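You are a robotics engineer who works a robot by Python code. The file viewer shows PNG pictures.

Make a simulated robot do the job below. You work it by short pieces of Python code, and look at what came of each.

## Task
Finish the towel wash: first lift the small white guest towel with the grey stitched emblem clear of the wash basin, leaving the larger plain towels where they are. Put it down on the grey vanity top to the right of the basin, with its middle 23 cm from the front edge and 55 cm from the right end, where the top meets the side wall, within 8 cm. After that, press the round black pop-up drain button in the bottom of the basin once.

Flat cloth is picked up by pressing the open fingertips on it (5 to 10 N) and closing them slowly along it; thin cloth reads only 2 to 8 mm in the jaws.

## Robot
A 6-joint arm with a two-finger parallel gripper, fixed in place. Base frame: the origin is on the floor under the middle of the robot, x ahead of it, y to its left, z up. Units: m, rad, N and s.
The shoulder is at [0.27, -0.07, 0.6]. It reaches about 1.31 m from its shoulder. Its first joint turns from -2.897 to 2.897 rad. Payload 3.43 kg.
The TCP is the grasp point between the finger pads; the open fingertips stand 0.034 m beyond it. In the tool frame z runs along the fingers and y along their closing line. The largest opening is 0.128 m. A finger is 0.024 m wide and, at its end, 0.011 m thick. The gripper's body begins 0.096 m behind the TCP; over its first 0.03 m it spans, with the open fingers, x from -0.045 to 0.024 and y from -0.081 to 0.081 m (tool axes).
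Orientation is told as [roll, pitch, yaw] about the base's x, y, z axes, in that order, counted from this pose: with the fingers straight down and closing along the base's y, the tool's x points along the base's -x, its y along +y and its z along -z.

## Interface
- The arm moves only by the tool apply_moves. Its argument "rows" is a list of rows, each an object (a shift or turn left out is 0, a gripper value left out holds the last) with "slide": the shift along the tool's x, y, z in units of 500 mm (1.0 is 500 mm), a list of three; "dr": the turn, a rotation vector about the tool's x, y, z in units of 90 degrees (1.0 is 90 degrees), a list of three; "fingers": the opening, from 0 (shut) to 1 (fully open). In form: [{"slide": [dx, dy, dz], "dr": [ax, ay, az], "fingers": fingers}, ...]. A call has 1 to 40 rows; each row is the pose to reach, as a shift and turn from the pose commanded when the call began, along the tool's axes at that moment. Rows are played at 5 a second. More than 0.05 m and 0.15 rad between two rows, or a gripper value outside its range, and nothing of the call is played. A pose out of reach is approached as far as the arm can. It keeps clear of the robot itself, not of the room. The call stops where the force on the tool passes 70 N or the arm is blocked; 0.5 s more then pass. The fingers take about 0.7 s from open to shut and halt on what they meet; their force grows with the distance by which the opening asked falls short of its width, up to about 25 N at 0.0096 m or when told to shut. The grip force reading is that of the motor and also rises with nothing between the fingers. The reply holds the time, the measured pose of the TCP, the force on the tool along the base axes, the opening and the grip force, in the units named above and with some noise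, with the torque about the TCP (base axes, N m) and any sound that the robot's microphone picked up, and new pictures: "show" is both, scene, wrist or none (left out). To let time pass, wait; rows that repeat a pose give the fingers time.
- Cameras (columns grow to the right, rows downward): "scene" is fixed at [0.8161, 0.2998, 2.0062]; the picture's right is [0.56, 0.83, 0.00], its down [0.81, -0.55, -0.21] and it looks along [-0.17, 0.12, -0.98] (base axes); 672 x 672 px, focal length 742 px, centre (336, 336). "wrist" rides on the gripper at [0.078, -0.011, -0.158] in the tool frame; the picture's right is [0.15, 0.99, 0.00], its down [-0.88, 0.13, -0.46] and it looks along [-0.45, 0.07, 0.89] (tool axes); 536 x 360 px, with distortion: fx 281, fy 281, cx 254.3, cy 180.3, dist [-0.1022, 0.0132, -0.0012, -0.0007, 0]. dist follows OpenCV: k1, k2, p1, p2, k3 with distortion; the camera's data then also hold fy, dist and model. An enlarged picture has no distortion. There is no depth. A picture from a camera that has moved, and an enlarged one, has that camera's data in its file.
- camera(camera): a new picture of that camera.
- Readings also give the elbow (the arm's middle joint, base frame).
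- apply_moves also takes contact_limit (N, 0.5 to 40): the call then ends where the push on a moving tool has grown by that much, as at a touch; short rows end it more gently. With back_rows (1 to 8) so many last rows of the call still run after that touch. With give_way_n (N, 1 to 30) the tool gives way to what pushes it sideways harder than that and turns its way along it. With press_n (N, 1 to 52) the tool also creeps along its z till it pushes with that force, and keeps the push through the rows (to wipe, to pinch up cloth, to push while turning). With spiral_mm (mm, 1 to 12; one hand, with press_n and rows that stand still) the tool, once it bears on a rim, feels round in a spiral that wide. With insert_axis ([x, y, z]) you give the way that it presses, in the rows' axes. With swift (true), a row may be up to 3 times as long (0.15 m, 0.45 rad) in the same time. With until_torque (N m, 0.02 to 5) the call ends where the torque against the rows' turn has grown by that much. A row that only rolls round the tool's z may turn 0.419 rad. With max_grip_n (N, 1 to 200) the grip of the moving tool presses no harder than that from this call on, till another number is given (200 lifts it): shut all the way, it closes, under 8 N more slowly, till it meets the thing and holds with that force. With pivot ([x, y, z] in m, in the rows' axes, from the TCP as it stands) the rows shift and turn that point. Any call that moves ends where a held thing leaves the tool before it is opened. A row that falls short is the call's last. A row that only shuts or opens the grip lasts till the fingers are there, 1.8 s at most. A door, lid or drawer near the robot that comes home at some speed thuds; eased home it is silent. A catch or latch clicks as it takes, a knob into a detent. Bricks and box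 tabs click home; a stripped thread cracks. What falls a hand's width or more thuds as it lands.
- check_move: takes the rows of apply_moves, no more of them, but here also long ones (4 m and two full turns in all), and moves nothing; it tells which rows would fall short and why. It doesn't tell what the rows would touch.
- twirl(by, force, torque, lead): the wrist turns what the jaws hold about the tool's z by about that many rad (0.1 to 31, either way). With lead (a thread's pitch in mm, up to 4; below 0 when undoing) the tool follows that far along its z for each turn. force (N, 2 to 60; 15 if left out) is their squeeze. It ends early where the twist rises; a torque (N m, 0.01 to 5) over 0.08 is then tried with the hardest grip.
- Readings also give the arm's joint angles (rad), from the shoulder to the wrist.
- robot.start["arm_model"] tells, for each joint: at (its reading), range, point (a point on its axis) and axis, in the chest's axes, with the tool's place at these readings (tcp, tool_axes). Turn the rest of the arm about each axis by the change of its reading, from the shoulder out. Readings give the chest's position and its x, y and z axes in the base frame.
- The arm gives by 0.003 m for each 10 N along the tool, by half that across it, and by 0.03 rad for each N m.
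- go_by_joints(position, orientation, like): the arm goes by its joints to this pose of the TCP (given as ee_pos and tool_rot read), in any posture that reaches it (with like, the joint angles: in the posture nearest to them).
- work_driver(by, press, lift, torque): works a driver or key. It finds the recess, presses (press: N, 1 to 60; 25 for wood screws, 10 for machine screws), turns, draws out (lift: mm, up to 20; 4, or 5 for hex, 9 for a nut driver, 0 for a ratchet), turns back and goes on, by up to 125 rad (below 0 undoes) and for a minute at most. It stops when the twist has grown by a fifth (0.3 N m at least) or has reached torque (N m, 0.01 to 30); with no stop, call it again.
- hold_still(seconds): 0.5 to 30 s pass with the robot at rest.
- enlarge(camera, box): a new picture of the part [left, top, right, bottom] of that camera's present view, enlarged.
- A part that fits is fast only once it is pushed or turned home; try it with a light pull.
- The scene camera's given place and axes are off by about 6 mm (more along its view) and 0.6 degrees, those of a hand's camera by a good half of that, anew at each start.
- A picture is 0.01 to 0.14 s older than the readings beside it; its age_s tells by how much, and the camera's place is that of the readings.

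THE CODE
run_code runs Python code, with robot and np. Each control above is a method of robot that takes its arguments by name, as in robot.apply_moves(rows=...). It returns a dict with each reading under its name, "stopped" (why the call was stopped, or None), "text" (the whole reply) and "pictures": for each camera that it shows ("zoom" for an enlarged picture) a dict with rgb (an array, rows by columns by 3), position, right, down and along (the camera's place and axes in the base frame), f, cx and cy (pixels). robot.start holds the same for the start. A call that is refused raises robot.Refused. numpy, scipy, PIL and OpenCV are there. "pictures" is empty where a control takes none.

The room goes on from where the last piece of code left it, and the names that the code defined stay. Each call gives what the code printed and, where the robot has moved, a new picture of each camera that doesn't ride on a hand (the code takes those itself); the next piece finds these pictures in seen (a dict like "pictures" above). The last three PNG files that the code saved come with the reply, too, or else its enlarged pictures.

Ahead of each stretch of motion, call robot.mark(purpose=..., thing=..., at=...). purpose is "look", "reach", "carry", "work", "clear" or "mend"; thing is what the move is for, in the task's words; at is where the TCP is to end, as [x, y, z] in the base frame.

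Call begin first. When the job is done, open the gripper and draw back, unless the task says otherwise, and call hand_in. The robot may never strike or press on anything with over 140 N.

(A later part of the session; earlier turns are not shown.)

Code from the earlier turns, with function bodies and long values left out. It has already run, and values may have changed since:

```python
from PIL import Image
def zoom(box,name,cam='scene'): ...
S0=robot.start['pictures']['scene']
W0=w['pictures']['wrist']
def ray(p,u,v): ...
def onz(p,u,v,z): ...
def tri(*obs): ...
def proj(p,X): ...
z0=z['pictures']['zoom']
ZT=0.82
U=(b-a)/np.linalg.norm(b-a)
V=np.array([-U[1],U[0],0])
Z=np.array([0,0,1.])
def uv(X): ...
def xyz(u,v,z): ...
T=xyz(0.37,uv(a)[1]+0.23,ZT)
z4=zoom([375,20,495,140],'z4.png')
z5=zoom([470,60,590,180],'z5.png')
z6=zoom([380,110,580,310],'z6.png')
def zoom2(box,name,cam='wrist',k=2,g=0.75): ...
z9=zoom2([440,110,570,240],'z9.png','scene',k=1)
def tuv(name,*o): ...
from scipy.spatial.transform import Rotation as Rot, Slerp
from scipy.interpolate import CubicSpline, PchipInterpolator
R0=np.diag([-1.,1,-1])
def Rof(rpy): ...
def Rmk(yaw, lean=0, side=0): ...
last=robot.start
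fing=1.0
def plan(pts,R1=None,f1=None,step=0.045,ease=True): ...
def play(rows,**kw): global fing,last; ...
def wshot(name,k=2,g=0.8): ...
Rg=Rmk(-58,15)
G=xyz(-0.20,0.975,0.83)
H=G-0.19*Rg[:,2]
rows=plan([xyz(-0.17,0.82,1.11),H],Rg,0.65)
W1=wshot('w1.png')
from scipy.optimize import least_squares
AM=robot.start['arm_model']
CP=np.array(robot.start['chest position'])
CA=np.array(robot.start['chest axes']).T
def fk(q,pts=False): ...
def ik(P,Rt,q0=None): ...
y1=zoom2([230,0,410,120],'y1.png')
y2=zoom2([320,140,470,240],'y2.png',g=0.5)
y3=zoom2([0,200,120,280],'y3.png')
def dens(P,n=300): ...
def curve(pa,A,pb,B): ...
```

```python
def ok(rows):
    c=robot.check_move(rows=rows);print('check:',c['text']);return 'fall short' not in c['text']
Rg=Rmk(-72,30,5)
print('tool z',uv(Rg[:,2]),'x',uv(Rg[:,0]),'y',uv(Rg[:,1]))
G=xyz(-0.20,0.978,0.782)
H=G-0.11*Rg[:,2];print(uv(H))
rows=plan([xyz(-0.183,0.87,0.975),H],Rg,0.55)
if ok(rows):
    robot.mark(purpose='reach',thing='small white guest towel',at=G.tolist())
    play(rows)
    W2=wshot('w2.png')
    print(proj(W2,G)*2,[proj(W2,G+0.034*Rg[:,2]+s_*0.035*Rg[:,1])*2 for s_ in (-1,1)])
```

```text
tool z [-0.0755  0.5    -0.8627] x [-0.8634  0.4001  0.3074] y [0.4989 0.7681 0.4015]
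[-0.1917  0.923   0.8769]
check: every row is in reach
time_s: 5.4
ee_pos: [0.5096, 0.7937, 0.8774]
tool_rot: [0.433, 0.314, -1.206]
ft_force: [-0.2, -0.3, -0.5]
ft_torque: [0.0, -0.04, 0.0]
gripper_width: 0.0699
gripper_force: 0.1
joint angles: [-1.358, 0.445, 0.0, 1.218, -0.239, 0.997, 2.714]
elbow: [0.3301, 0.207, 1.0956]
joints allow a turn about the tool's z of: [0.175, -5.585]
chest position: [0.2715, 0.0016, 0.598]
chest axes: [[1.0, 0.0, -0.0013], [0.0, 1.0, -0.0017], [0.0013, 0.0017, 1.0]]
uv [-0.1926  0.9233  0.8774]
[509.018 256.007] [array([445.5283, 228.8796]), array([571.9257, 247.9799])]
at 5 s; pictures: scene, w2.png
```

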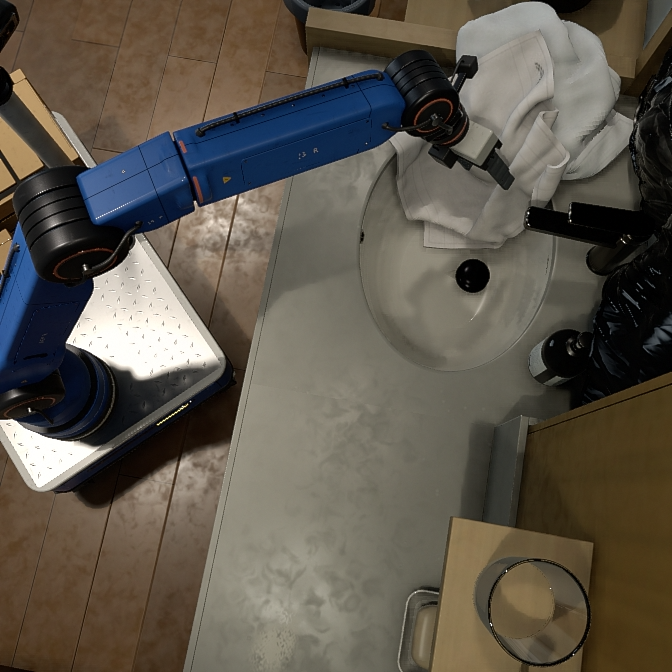

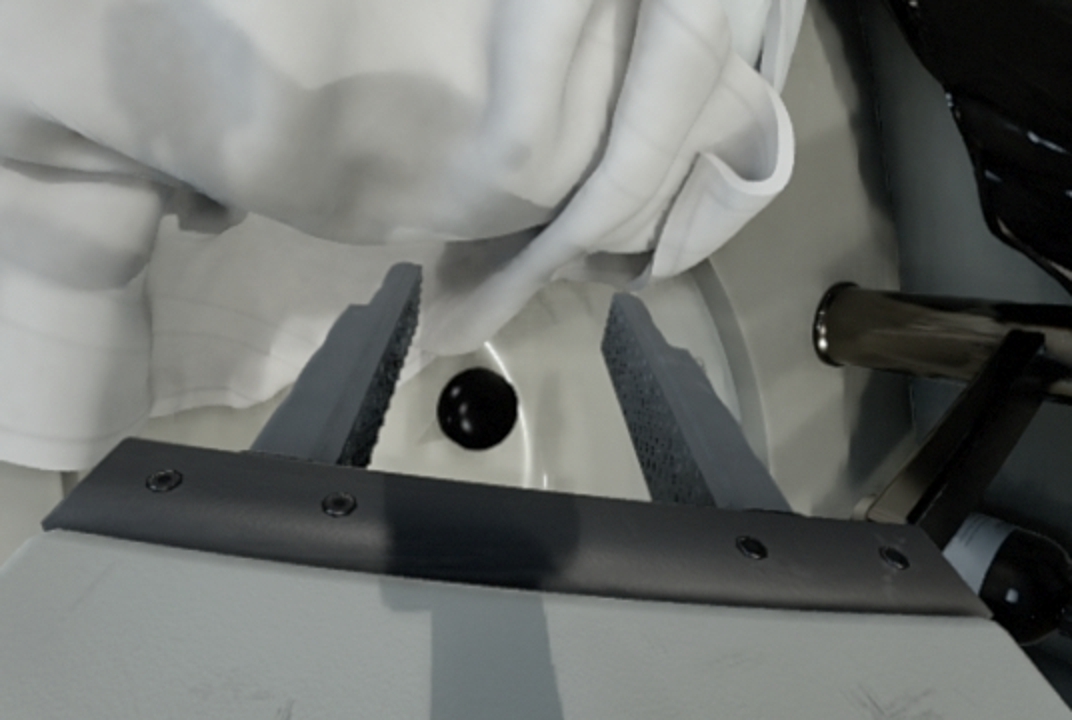

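```python
curve(z9,[(440,160),(400,228),(360,285),(320,350),(285,400),(250,450),(180,575)],W2,np.array([(640,0),(628,80),(605,160),(570,205),(520,252),(480,285),(440,300),(420,340)])/2)
tuv('drain',(z6,311,557),(W1,270,128.5),(W2,238.7,204.3))
tuv('drain',(z6,311,557),(W2,238.7,204.3))
tuv('spout',(z6,497,325),(W2,436,258))
for g in [(-0.20,0.978,0.782),(-0.202,0.985,0.787)]:
    g=xyz(*g)
    print(proj(W2,g)*2,[uv(g+0.034*Rg[:,2]+s_*0.04*Rg[:,1]) for s_ in (-1,1)])
    for c in [(-0.2178,0.979,0.831),(-0.2062,0.9734,0.8026),(-0.1974,0.9678,0.7787)]: print(Rg.T@(xyz(*c)-g))
x1=zoom2([190,40,400,180],'x1.png',g=1.1)
```

```text
(440, 160) [615.8564 122.2386] [-0.2436  0.9916  0.8735] [0.0001, 0.0001]
(400, 228) [587.7153 182.2232] [-0.227   0.985   0.8563] [0.0, 0.0]
(360, 285) [553.3838 220.6192] [-0.2158  0.9784  0.8347] [0.0001, 0.0001]
(320, 350) [519.921  252.0652] [-0.2045  0.9729  0.8063] [0.0001, 0.0001]
(285, 400) [494.4619 273.0689] [-0.1958  0.9673  0.7824] [0.0001, 0.0001]
(250, 450) [470.682  288.4943] [-0.188   0.9621  0.7551] [0.0002, 0.0002]
(180, 575) [430.9097 318.1805] [-0.1665  0.9533  0.6855] [0.0001, 0.0001]
drain [-0.0749  0.9683  0.6394] [0.0021, 0.0025, 0.0016]
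drain [-0.0742  0.9689  0.6416] [0.0012, 0.0012]
spout [-0.1007  0.9977  0.9395] [0.0002, 0.0002]
[509.018 256.007] [array([-0.2225,  0.9643,  0.7366]), array([-0.1826,  1.0257,  0.7687])]
[ 0.0308  0.0116 -0.0404]
[ 0.0098  0.0016 -0.0196]
[-0.0073 -0.0079 -0.0024]
[523.8533 246.4019] [array([-0.2245,  0.9713,  0.7416]), array([-0.1846,  1.0327,  0.7737])]
[ 0.0248  0.0052 -0.0398]
[ 0.0038 -0.0047 -0.0189]
[-0.0134 -0.0142 -0.0018]
at 5 s; pictures: x1.png
```

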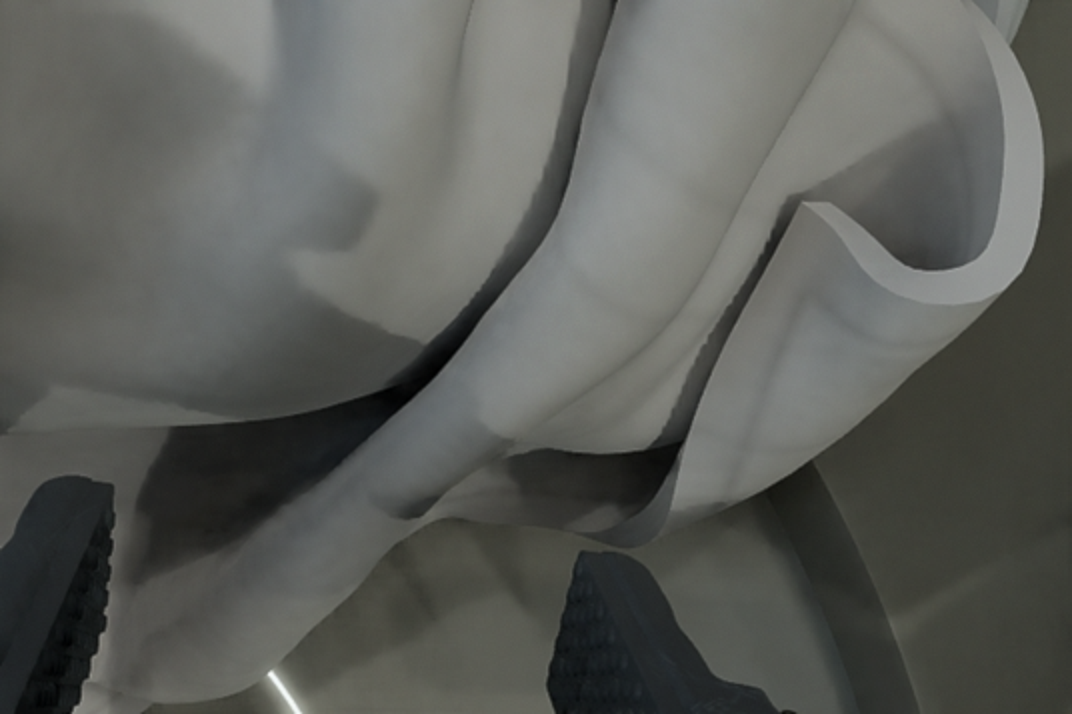

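```python
G=xyz(-0.204,0.983,0.786)
rows=plan([G],Rg,step=0.02)
if ok(rows):
    robot.mark(purpose='reach',thing='small white guest towel',at=G.tolist())
    r=play(rows,contact_limit=8)
    W3=wshot('w3.png')
    if not r['stopped']:
        play([{'fingers':f} for f in (0.4,0.25,0.1,0.0)])
        W4=wshot('w4.png')
```

```text
check: every row is in reach
time_s: 10.2
ee_pos: [0.5431, 0.8434, 0.7855]
tool_rot: [0.437, 0.314, -1.214]
ft_force: [-1.6, -2.2, 0.0]
ft_torque: [0.03, -0.03, -0.07]
gripper_width: 0.0694
gripper_force: 0.1
joint angles: [-1.332, 0.567, 0.0, 1.204, -0.253, 0.885, 2.73]
elbow: [0.3564, 0.2638, 1.063]
joints allow a turn about the tool's z of: [0.175, -5.585]
chest position: [0.2715, 0.0016, 0.598]
chest axes: [[1.0, 0.0, -0.0013], [0.0, 1.0, -0.0018], [0.0013, 0.0018, 1.0]]
uv [-0.2035  0.9823  0.7855]
time_s: 22.3
ee_pos: [0.5438, 0.8437, 0.7851]
tool_rot: [0.432, 0.312, -1.213]
ft_force: [0.3, 1.3, 0.3]
mean force: [0.01, -0.39, 0.16]
ft_torque: [-0.01, 0.0, -0.01]
gripper_width: 0.007
gripper_force: 12.7
joint angles: [-1.332, 0.569, 0.0, 1.199, -0.248, 0.89, 2.723]
elbow: [0.3504, 0.2636, 1.0575]
joints allow a turn about the tool's z of: [0.175, -5.585]
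chest position: [0.2715, 0.0018, 0.598]
chest axes: [[1.0, 0.0, -0.0014], [0.0, 1.0, -0.0019], [0.0014, 0.0019, 1.0]]
uv [-0.2032  0.983   0.7851]
at 22 s; pictures: scene, w3.png, w4.png
```

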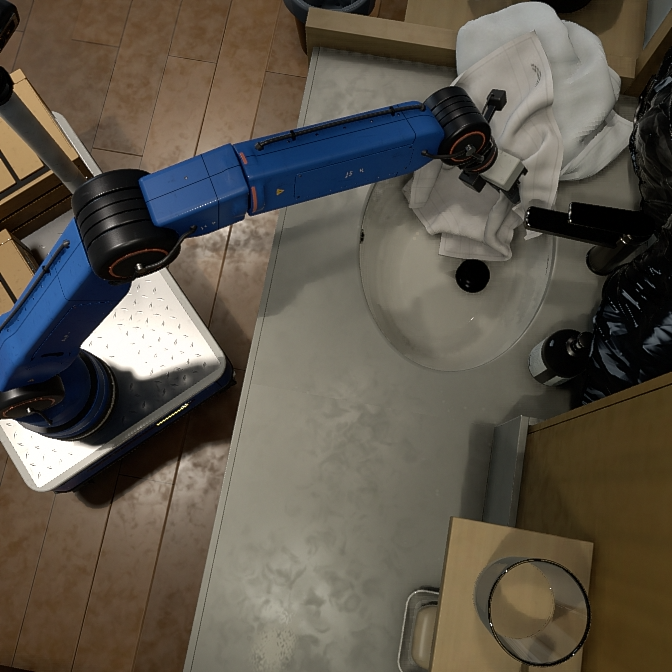

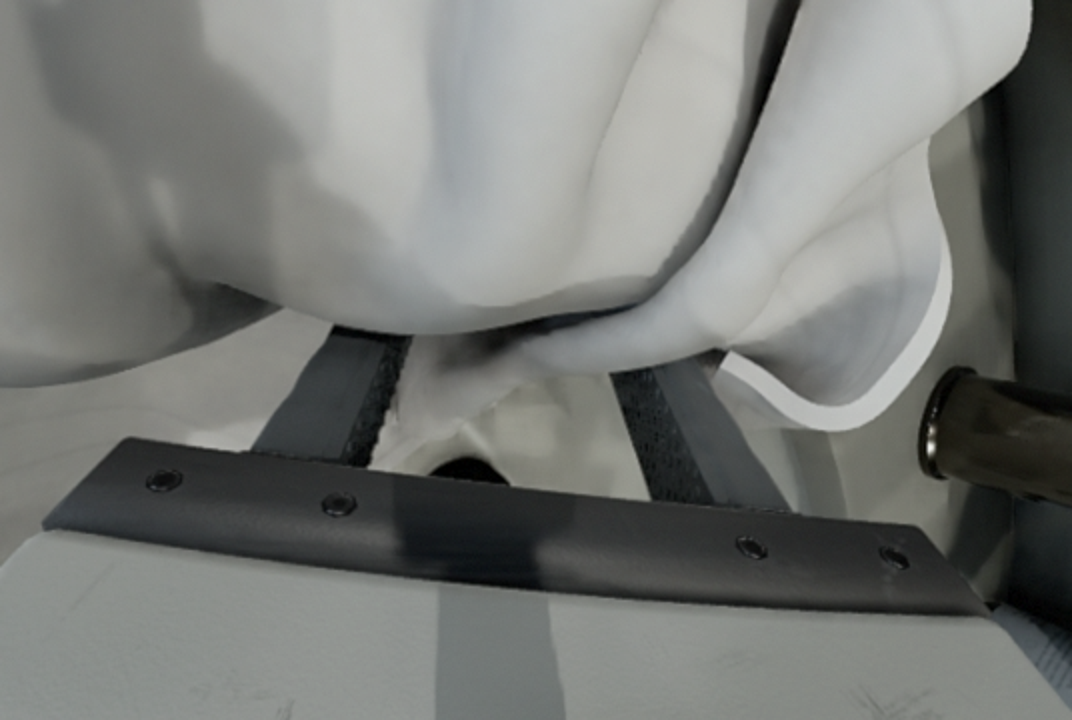

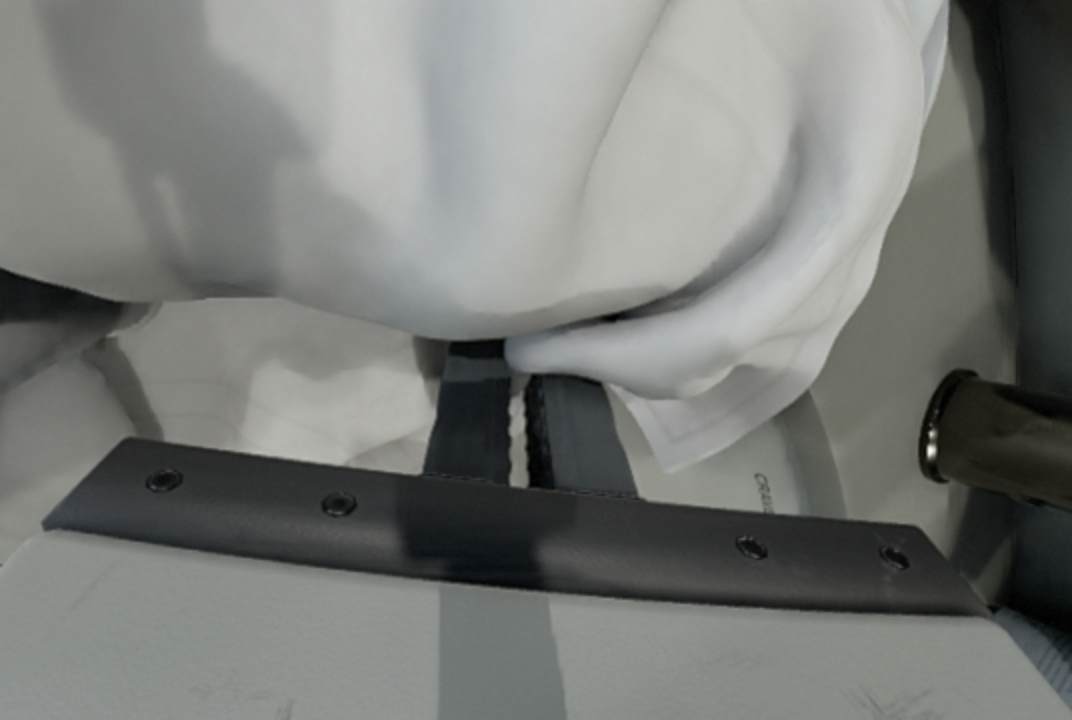

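```python
Rl=Rmk(-72,38,8)
Lp=xyz(-0.07,0.83,1.22)
rows=plan([xyz(-0.195,0.925,0.885),xyz(-0.165,0.855,1.05),Lp],Rl,step=0.03)
if ok(rows):
    robot.mark(purpose='carry',thing='small white guest towel',at=xyz(0.39,0.838,0.88).tolist())
    r=play(rows)
    W5=wshot('w5.png')
    s5=zoom2([300,0,640,340],'s5.png','scene',k=1)
```

```text
check: every row is in reach
time_s: 26.7
ee_pos: [0.5301, 0.6396, 1.2195]
tool_rot: [0.55, 0.415, -1.186]
ft_force: [0.2, -0.4, -0.6]
ft_torque: [-0.05, 0.02, 0.06]
gripper_width: 0.0069
gripper_force: 12.5
joint angles: [-1.288, 0.279, 0.0, 0.775, -0.202, 1.438, 2.552]
elbow: [0.326, 0.1226, 1.1396]
joints allow a turn about the tool's z of: [0.349, -5.411]
chest position: [0.2709, 0.0007, 0.5979]
chest axes: [[1.0, 0.0, -0.0013], [0.0, 1.0, -0.001], [0.0013, 0.001, 1.0]]
uv [-0.07    0.8278  1.2195]
at 27 s; pictures: scene, w5.png, s5.png
```

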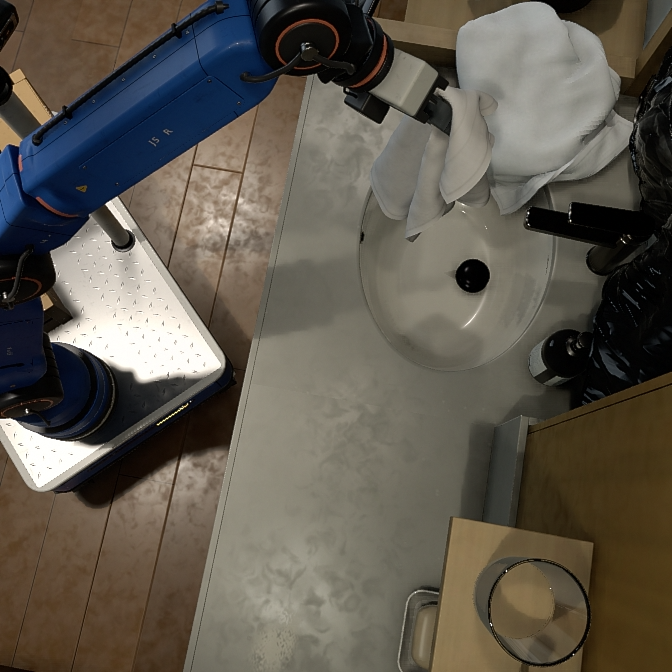

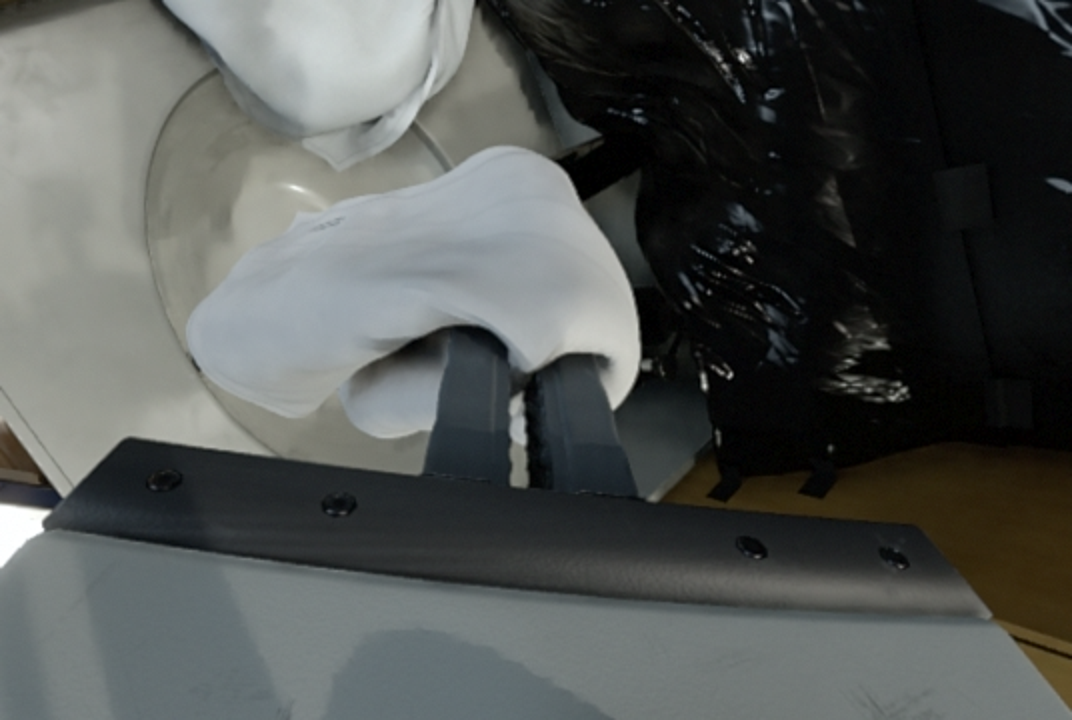

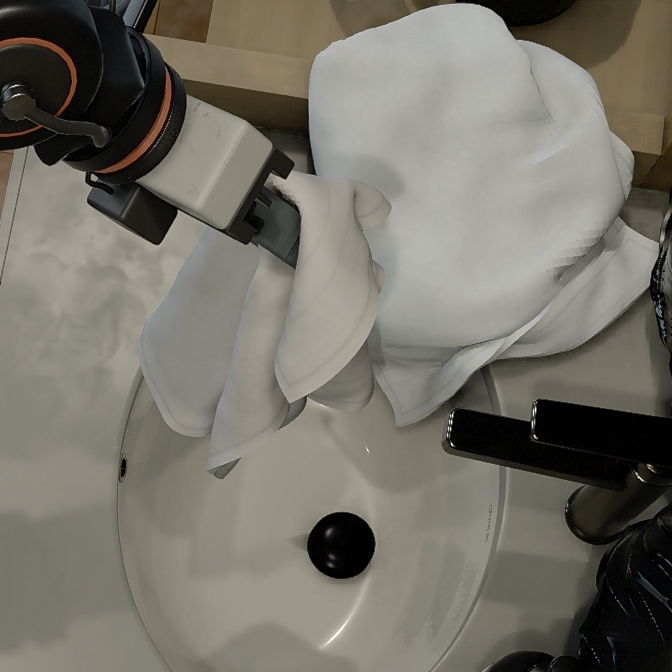

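```python
for zz in (0.85,0.9,0.95,1.0): print(uv(onz(s5,215,475,zz)),uv(onz(s5,345,408,zz)),uv(onz(s5,190,435,zz)))
print('dish',uv(onz(S0,410,590,ZT+.02)))
Rp=Rmk(-66,28,0)
Pp=xyz(0.425,0.835,0.89)
rows=plan([xyz(0.17,0.835,1.22),xyz(0.315,0.838,1.16),xyz(0.365,0.838,1.03),Pp],Rp,step=0.03)
if ok(rows):
    robot.mark(purpose='carry',thing='small white guest towel',at=Pp.tolist())
    r=play(rows)
    W6=wshot('w6.png')
    s6=zoom2([220,340,520,640],'s6.png','scene',k=1)
    print(proj(s6,T))
```

```text
[-0.0474  0.8307  0.85  ] [-0.125   0.9284  0.85  ] [-0.0783  0.8046  0.85  ]
[-0.0292  0.8287  0.9   ] [-0.1035  0.9222  0.9   ] [-0.0588  0.8038  0.9   ]
[-0.0111  0.8268  0.95  ] [-0.082  0.916  0.95 ] [-0.0393  0.803   0.95  ]
[0.007  0.8248 1.    ] [-0.0605  0.9099  1.    ] [-0.0198  0.8022  1.    ]
dish [0.4923 0.9202 0.84  ]
check: every row is in reach
time_s: 36.1
ee_pos: [0.8878, 0.2999, 0.8888]
tool_rot: [0.466, 0.179, -1.113]
ft_force: [-1.2, 1.2, 1.0]
ft_torque: [0.01, 0.0, -0.04]
gripper_width: 0.0067
gripper_force: 12.2
joint angles: [-0.49, 0.126, 0.0, 1.639, 0.185, 0.906, 1.566]
elbow: [0.3738, -0.0156, 1.1608]
joints allow a turn about the tool's z of: [1.396, -4.538]
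chest position: [0.2722, 0.0006, 0.5984]
chest axes: [[1.0, 0.0, -0.0016], [0.0, 1.0, 0.0], [0.0016, 0.0, 1.0]]
uv [0.4232 0.8361 0.8888]
[333.777  353.1651]
at 36 s; pictures: scene, w6.png, s6.png
```

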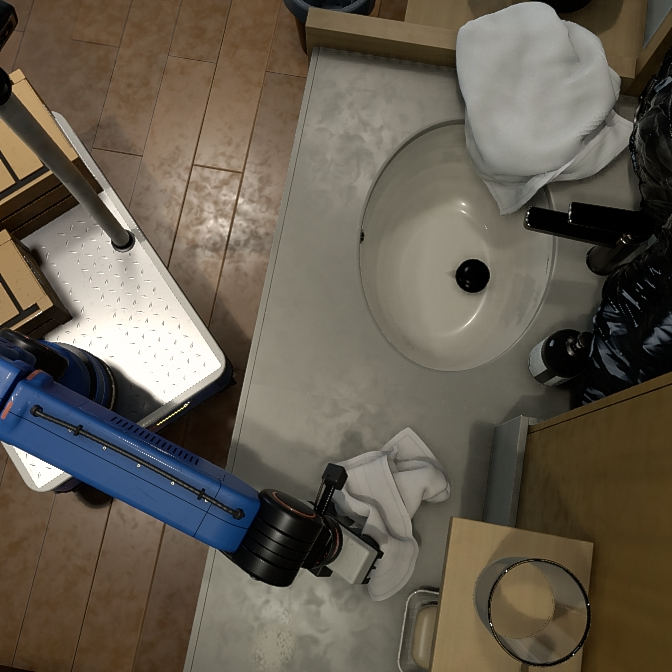

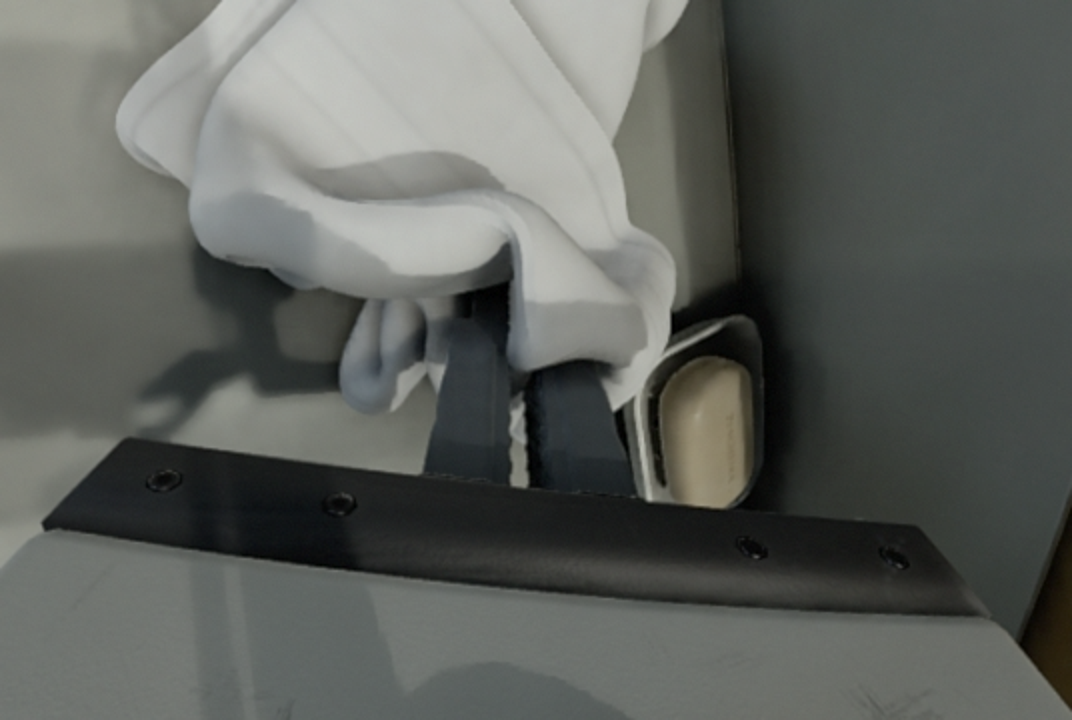

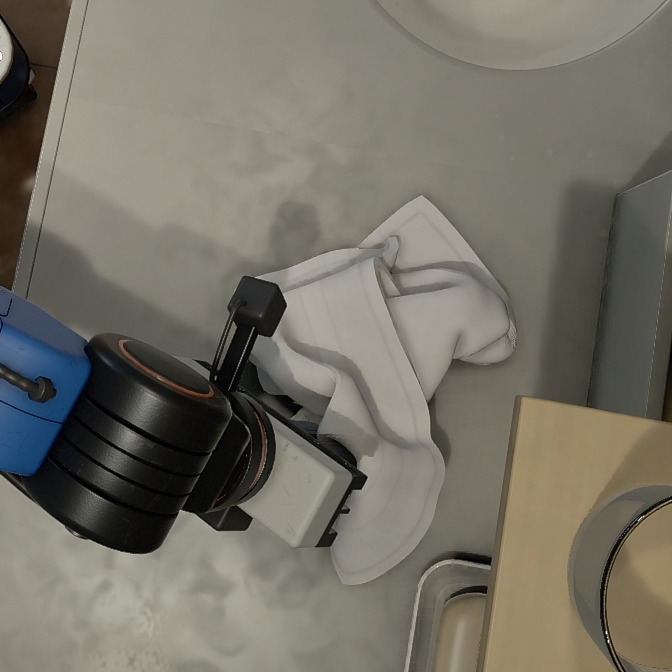

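```python
Pq=xyz(0.413,0.824,0.876)
rows=plan([Pq],Rp,step=0.012)
rows+= [dict(rows[-1],fingers=0.4)]
if ok(rows):
    robot.mark(purpose='carry',thing='small white guest towel',at=Pq.tolist())
    r=play(rows)
    Pr=Pq-0.13*Rp[:,2]
    rows=plan([Pr],Rp,step=0.03)
    if ok(rows):
        robot.mark(purpose='clear',thing='small white guest towel',at=Pr.tolist())
        play(rows)
    W7=wshot('w7.png')
    s7=zoom2([220,340,520,640],'s7.png','scene',k=1)
```

```text
check: every row is in reach
time_s: 37.5
ee_pos: [0.8712, 0.2973, 0.8847]
tool_rot: [0.464, 0.173, -1.114]
ft_force: [4.5, 1.6, 19.8]
ft_torque: [-0.07, 0.14, 0.0]
gripper_width: 0.049
gripper_force: 0.0
joint angles: [-0.501, 0.103, 0.0, 1.676, 0.175, 0.895, 1.578]
elbow: [0.3597, -0.0218, 1.1649]
joints allow a turn about the tool's z of: [1.396, -4.538]
chest position: [0.2719, 0.0004, 0.5986]
chest axes: [[1.0, 0.0, -0.001], [0.0, 1.0, 0.0003], [0.001, -0.0003, 1.0]]
uv [0.4132 0.8226 0.8847]
check: every row is in reach
time_s: 39.5
ee_pos: [0.8315, 0.2572, 0.9828]
tool_rot: [0.45, 0.171, -1.104]
ft_force: [-0.9, 0.8, 0.5]
ft_torque: [0.01, 0.0, -0.03]
gripper_width: 0.0517
gripper_force: 0.1
joint angles: [-0.469, 0.007, 0.0, 1.583, 0.169, 1.1, 1.573]
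elbow: [0.3158, -0.0459, 1.172]
joints allow a turn about the tool's z of: [1.396, -4.538]
chest position: [0.2721, 0.0005, 0.5984]
chest axes: [[1.0, 0.0, -0.0015], [0.0, 1.0, 0.0002], [0.0015, -0.0002, 1.0]]
uv [0.413  0.7661 0.9828]
at 40 s; pictures: scene, w7.png, s7.png
```

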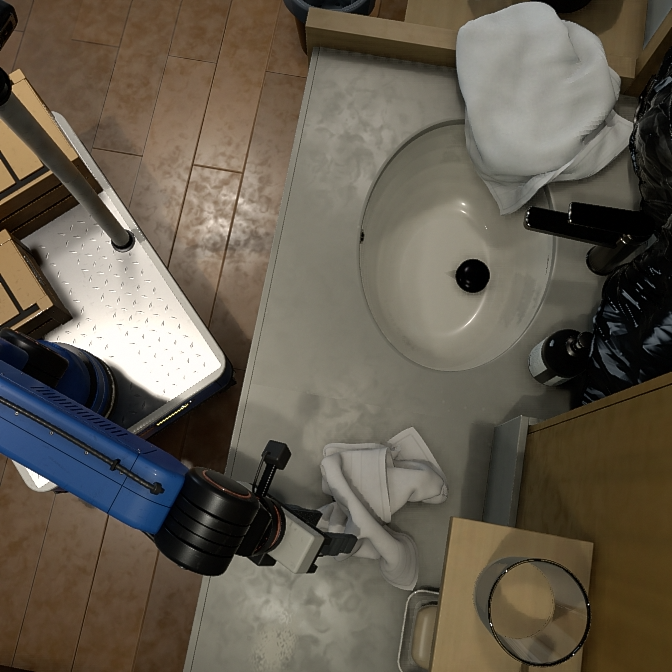

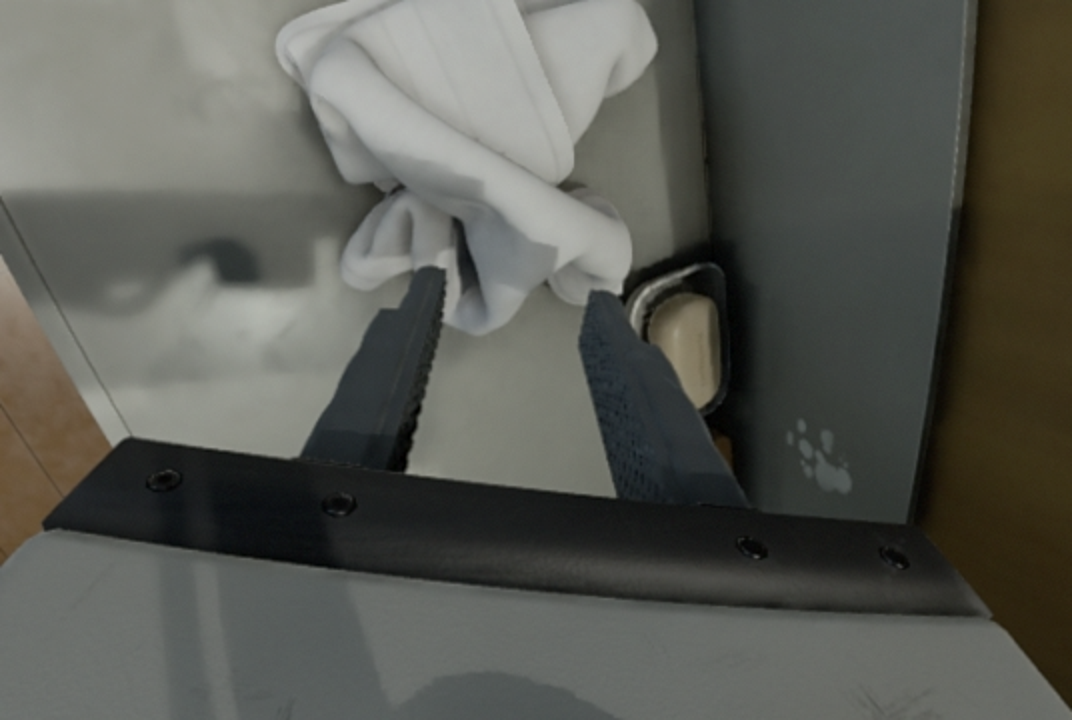

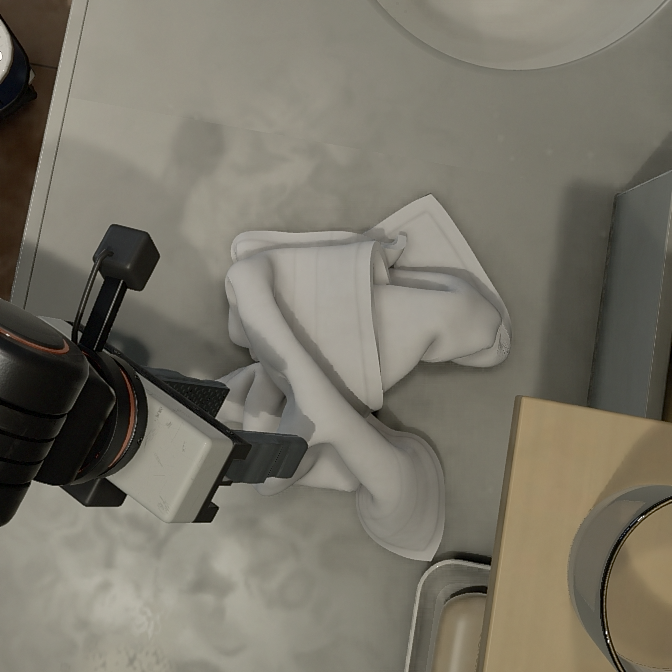

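```python
C1=tuv('plain corner',(s5,398,425),(W5,169.5,85))
tuv('plain 2',(s5,376,365),(W5,151,73))
print(uv(onz(s7,352,355,0.84)),'target',uv(T))
def onu(p,a_,b_,u):
    o,d=ray(p,a_,b_);return uv(o+d*(u-o@U)/(d@U))
print([onu(W0,*q,0.92) for q in [(2,250),(35,215),(95,172)]])
D=xyz(-0.0745,0.9685,0.645)
for yaw,lean,side in [(-66,14,12),(-50,16,10),(-40,16,10)]:
    Rd=Rmk(yaw,lean,side);P=D-0.034*Rd[:,2]
    print(yaw,'cam',uv(P+Rd@[0.078,-0.011,-0.158]),'far',uv(P+Rd@[0.024,0.081,-0.11]),'near',uv(P+Rd@[-0.024,-0.081,-0.096]),'wrist',uv(P-0.251*Rd[:,2]),ik(P,Rd))
```

```text
plain corner [-0.1912  1.0031  0.6799] [0.0016, 0.0016]
plain 2 [-0.2283  0.9658  0.718 ] [0.0017, 0.0017]
[0.3691 0.8494 0.84  ] target [0.37   0.8378 0.82  ]
[array([0.92  , 0.3759, 0.6715]), array([0.92  , 0.3623, 0.4793]), array([0.92  , 0.3935, 0.044 ])]
-66 cam [-0.1098  0.9399  0.8475] far [-0.034   1.0153  0.8001] near [-0.0597  0.8554  0.75  ] wrist [-0.017   0.8996  0.9155] (array([-1.1233,  0.5489,  0.    ,  1.4232,  0.1475,  0.8745,  2.2233]), 0.0)
-50 cam [-0.1201  0.9123  0.8395] far [-0.0624  1.0085  0.8066] near [-0.0409  0.8529  0.7428] wrist [-0.0269  0.8899  0.9148] (array([-1.139 ,  0.5392,  0.    ,  1.4413,  0.086 ,  0.841 ,  1.9894]), 0.0)
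-40 cam [-0.119   0.8992  0.8355] far [-0.0765  1.0046  0.808 ] near [-0.0268  0.8568  0.7414] wrist [-0.0269  0.8899  0.9148] (array([-1.139 ,  0.5391,  0.    ,  1.4414,  0.086 ,  0.841 ,  1.8148]), 0.0)
at 40 s; pictures: none, as the robot has not moved
```

```python
Rd=Rmk(-64,17,3)
Ph=D-0.034*Rd[:,2]+0.035*Z
rows=plan([xyz(0.13,0.815,0.96),xyz(-0.04,0.885,0.83),Ph],Rd,0.0,step=0.04)
for i,r_ in enumerate(rows): r_['fingers']=float(max(0,0.4-0.05*(i+1)))
if ok(rows):
    robot.mark(purpose='reach',thing='round black pop-up drain button',at=Ph.tolist())
    play(rows)
    W8=wshot('w8.png')
    d8=zoom2([185,70,335,170],'d8.png',g=0.6)
    s8=zoom2([416,220,528,332],'s8.png','scene',k=1,g=0.6)
    print(proj(W8,D)*2,proj(d8,D)*2)
```

```text
check: every row is in reach
time_s: 44.3
ee_pos: [0.6223, 0.7354, 0.7147]
tool_rot: [0.263, 0.149, -1.106]
ft_force: [-0.2, -0.1, -0.2]
ft_torque: [-0.01, 0.0, -0.02]
gripper_width: 0.0
gripper_force: 19.8
joint angles: [-1.176, 0.529, 0.0, 1.372, -0.073, 0.946, 2.337]
elbow: [0.3963, 0.2314, 1.072]
joints allow a turn about the tool's z of: [0.524, -5.236]
chest position: [0.2705, 0.0006, 0.5987]
chest axes: [[1.0, 0.0, -0.0015], [0.0, 1.0, -0.0017], [0.0015, 0.0017, 1.0]]
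uv [-0.0713  0.9607  0.7147]
[478.8816 285.6936] [390.0704 525.1225]
at 44 s; pictures: scene, w8.png, d8.png, s8.png
```

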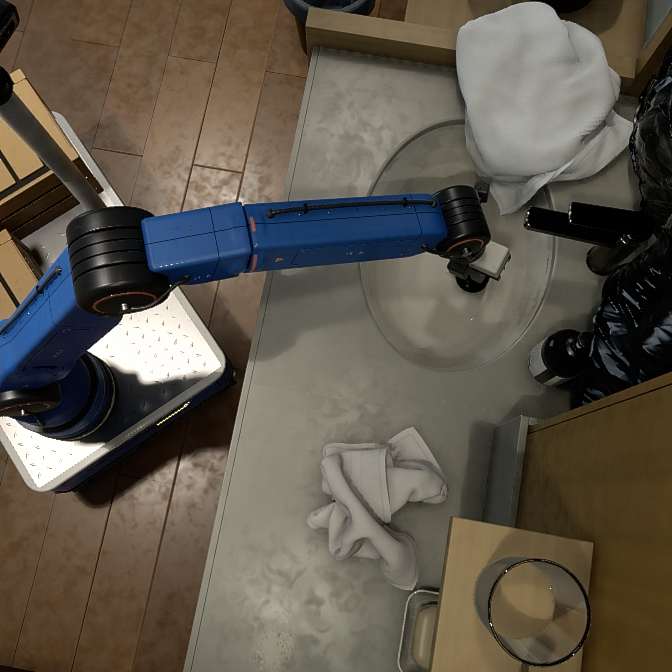

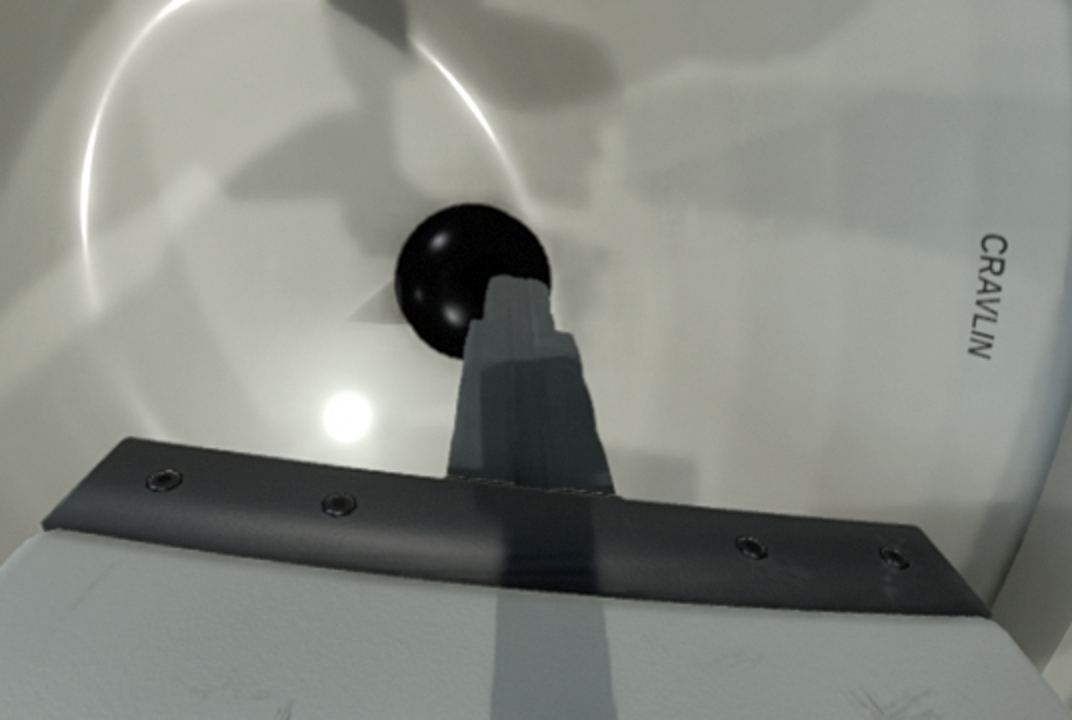

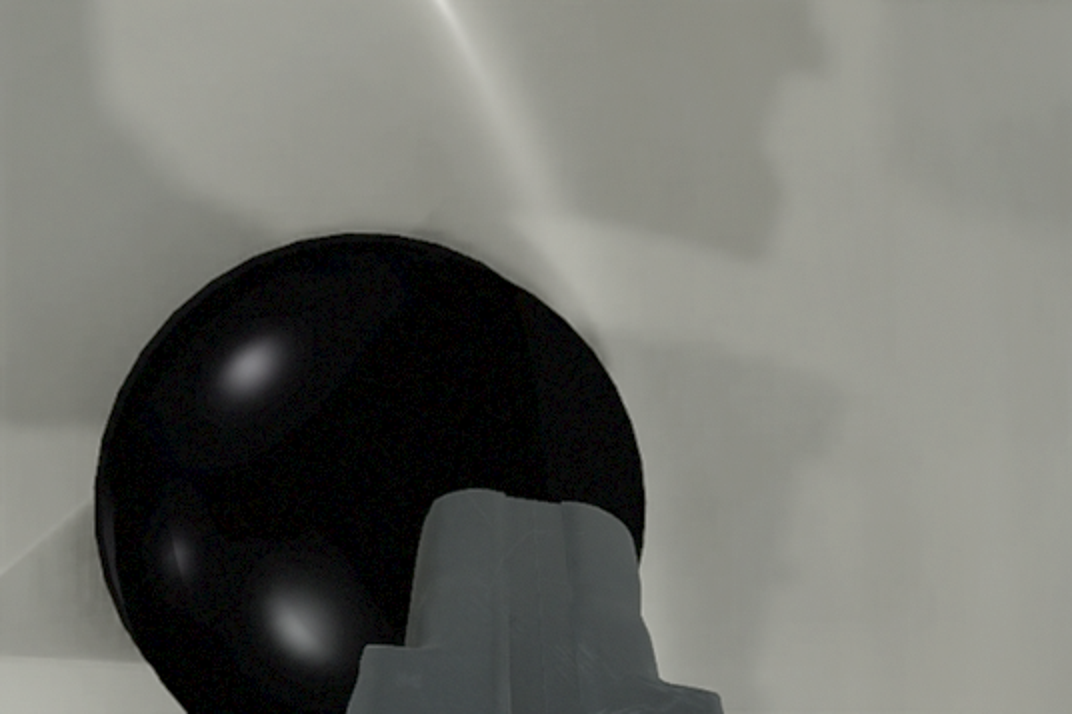

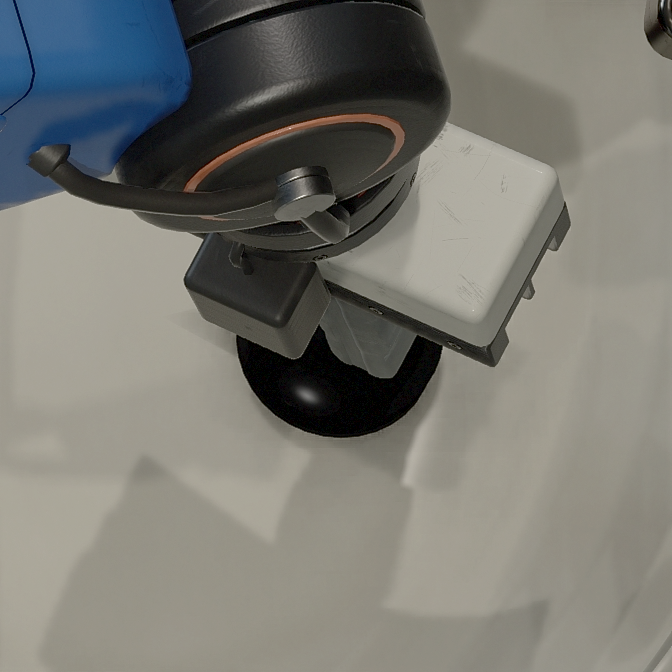

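```python
Dc=tuv('drain',(z6,311,557),(W2,238.7,204.3),(d8,185.5,254))
print(uv(onz(d8,185.5,254,0.64)))
Pd=xyz(-0.0755,0.971,0.615)-0.034*Rd[:,2]
robot.mark(purpose='work',thing='round black pop-up drain button',at=(Pd+0.02*Z).tolist())
rows=plan([Pd],Rd,step=0.003,ease=False)
r=play(rows,contact_limit=3)
if r['stopped']:
    rows=plan([np.array(last['ee_pos'])-0.024*Z],Rof(last['tool_rot']),step=0.0015,ease=False)
    r=play(rows,contact_limit=20)
W9=wshot('w9.png')
```

```text
drain [-0.0748  0.9685  0.6407] [0.0017, 0.0012, 0.0016]
[-0.0759  0.9675  0.64  ]
time_s: 46.0
ee_pos: [0.6225, 0.7349, 0.7037]
tool_rot: [0.263, 0.149, -1.106]
ft_force: [0.0, -0.5, 2.4]
ft_torque: [0.0, -0.01, -0.03]
gripper_width: 0.0
gripper_force: 19.3
joint angles: [-1.176, 0.534, 0.0, 1.384, -0.075, 0.929, 2.339]
elbow: [0.3991, 0.2359, 1.0699]
joints allow a turn about the tool's z of: [0.524, -5.236]
chest position: [0.2705, 0.0006, 0.5987]
chest axes: [[1.0, 0.0, -0.0014], [0.0, 1.0, -0.0016], [0.0014, 0.0016, 1.0]]
stopped in row 6: the force on the tool changed by as much as was asked; the commanded pose now lies on the row's line, as far along as the tool got
uv [-0.0709  0.9605  0.7037]
time_s: 50.0
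ee_pos: [0.6215, 0.7346, 0.6961]
tool_rot: [0.272, 0.148, -1.105]
ft_force: [-0.7, 0.3, 7.8]
ft_torque: [-0.01, -0.01, -0.02]
gripper_width: 0.0
gripper_force: 19.2
joint angles: [-1.178, 0.536, 0.0, 1.4, -0.087, 0.906, 2.347]
elbow: [0.3953, 0.2376, 1.0707]
joints allow a turn about the tool's z of: [0.524, -5.236]
chest position: [0.2704, 0.0004, 0.5988]
chest axes: [[1.0, 0.0001, -0.0013], [-0.0001, 1.0, -0.0013], [0.0013, 0.0013, 1.0]]
heard: click
stopped in row 17: the force on the tool changed by as much as was asked; the commanded pose now lies on the row's line, as far along as the tool got
uv [-0.0714  0.9596  0.6961]
at 50 s; pictures: scene, w9.png
```

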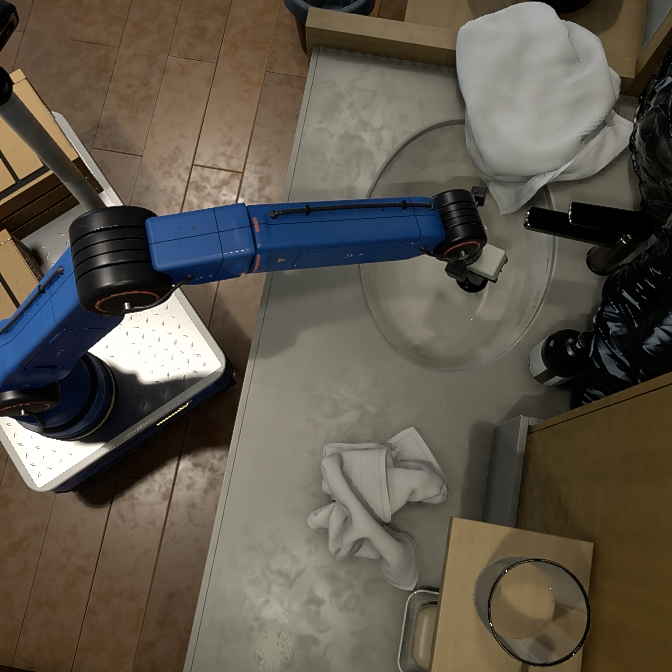

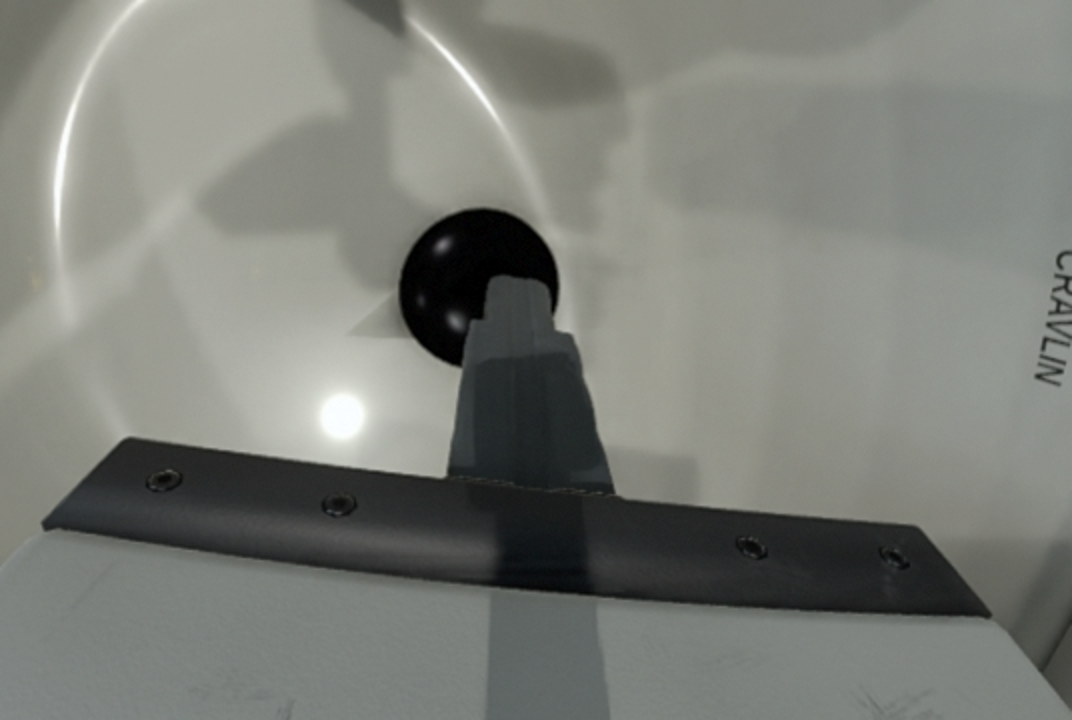

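```python
p=uv(np.array(last['ee_pos']))
Pe=xyz(-0.02,0.74,1.03)
rows=plan([xyz(p[0],p[1]-0.004,p[2]+0.035),xyz(-0.05,0.885,0.84),Pe],Rmk(-64,20,3),step=0.035)
n=len(rows)
for i,r_ in enumerate(rows): r_['fingers']=float(np.clip((i-3)/(n-5),0,1))
if ok(rows):
    robot.mark(purpose='clear',thing='round black pop-up drain button',at=Pe.tolist())
    play(rows)
    W10=wshot('w10.png')
    s10=zoom([380,110,580,310],'s10.png')
    s11=zoom2([220,340,520,640],'s11.png','scene',k=1)
```

```text
check: every row is in reach
time_s: 53.2
ee_pos: [0.5055, 0.5435, 1.0273]
tool_rot: [0.303, 0.168, -1.107]
ft_force: [0.5, -0.8, -0.2]
ft_torque: [0.02, 0.02, 0.02]
gripper_width: 0.128
gripper_force: 0.1
joint angles: [-1.243, 0.087, 0.0, 1.372, -0.101, 1.349, 2.379]
elbow: [0.2983, 0.0189, 1.1674]
joints allow a turn about the tool's z of: [0.524, -5.236]
chest position: [0.2715, 0.0004, 0.5989]
chest axes: [[1.0, 0.0, -0.0013], [0.0, 1.0, -0.0007], [0.0013, 0.0007, 1.0]]
uv [-0.0202  0.742   1.0273]
at 53 s; pictures: scene, w10.png, s10.png, s11.png
```

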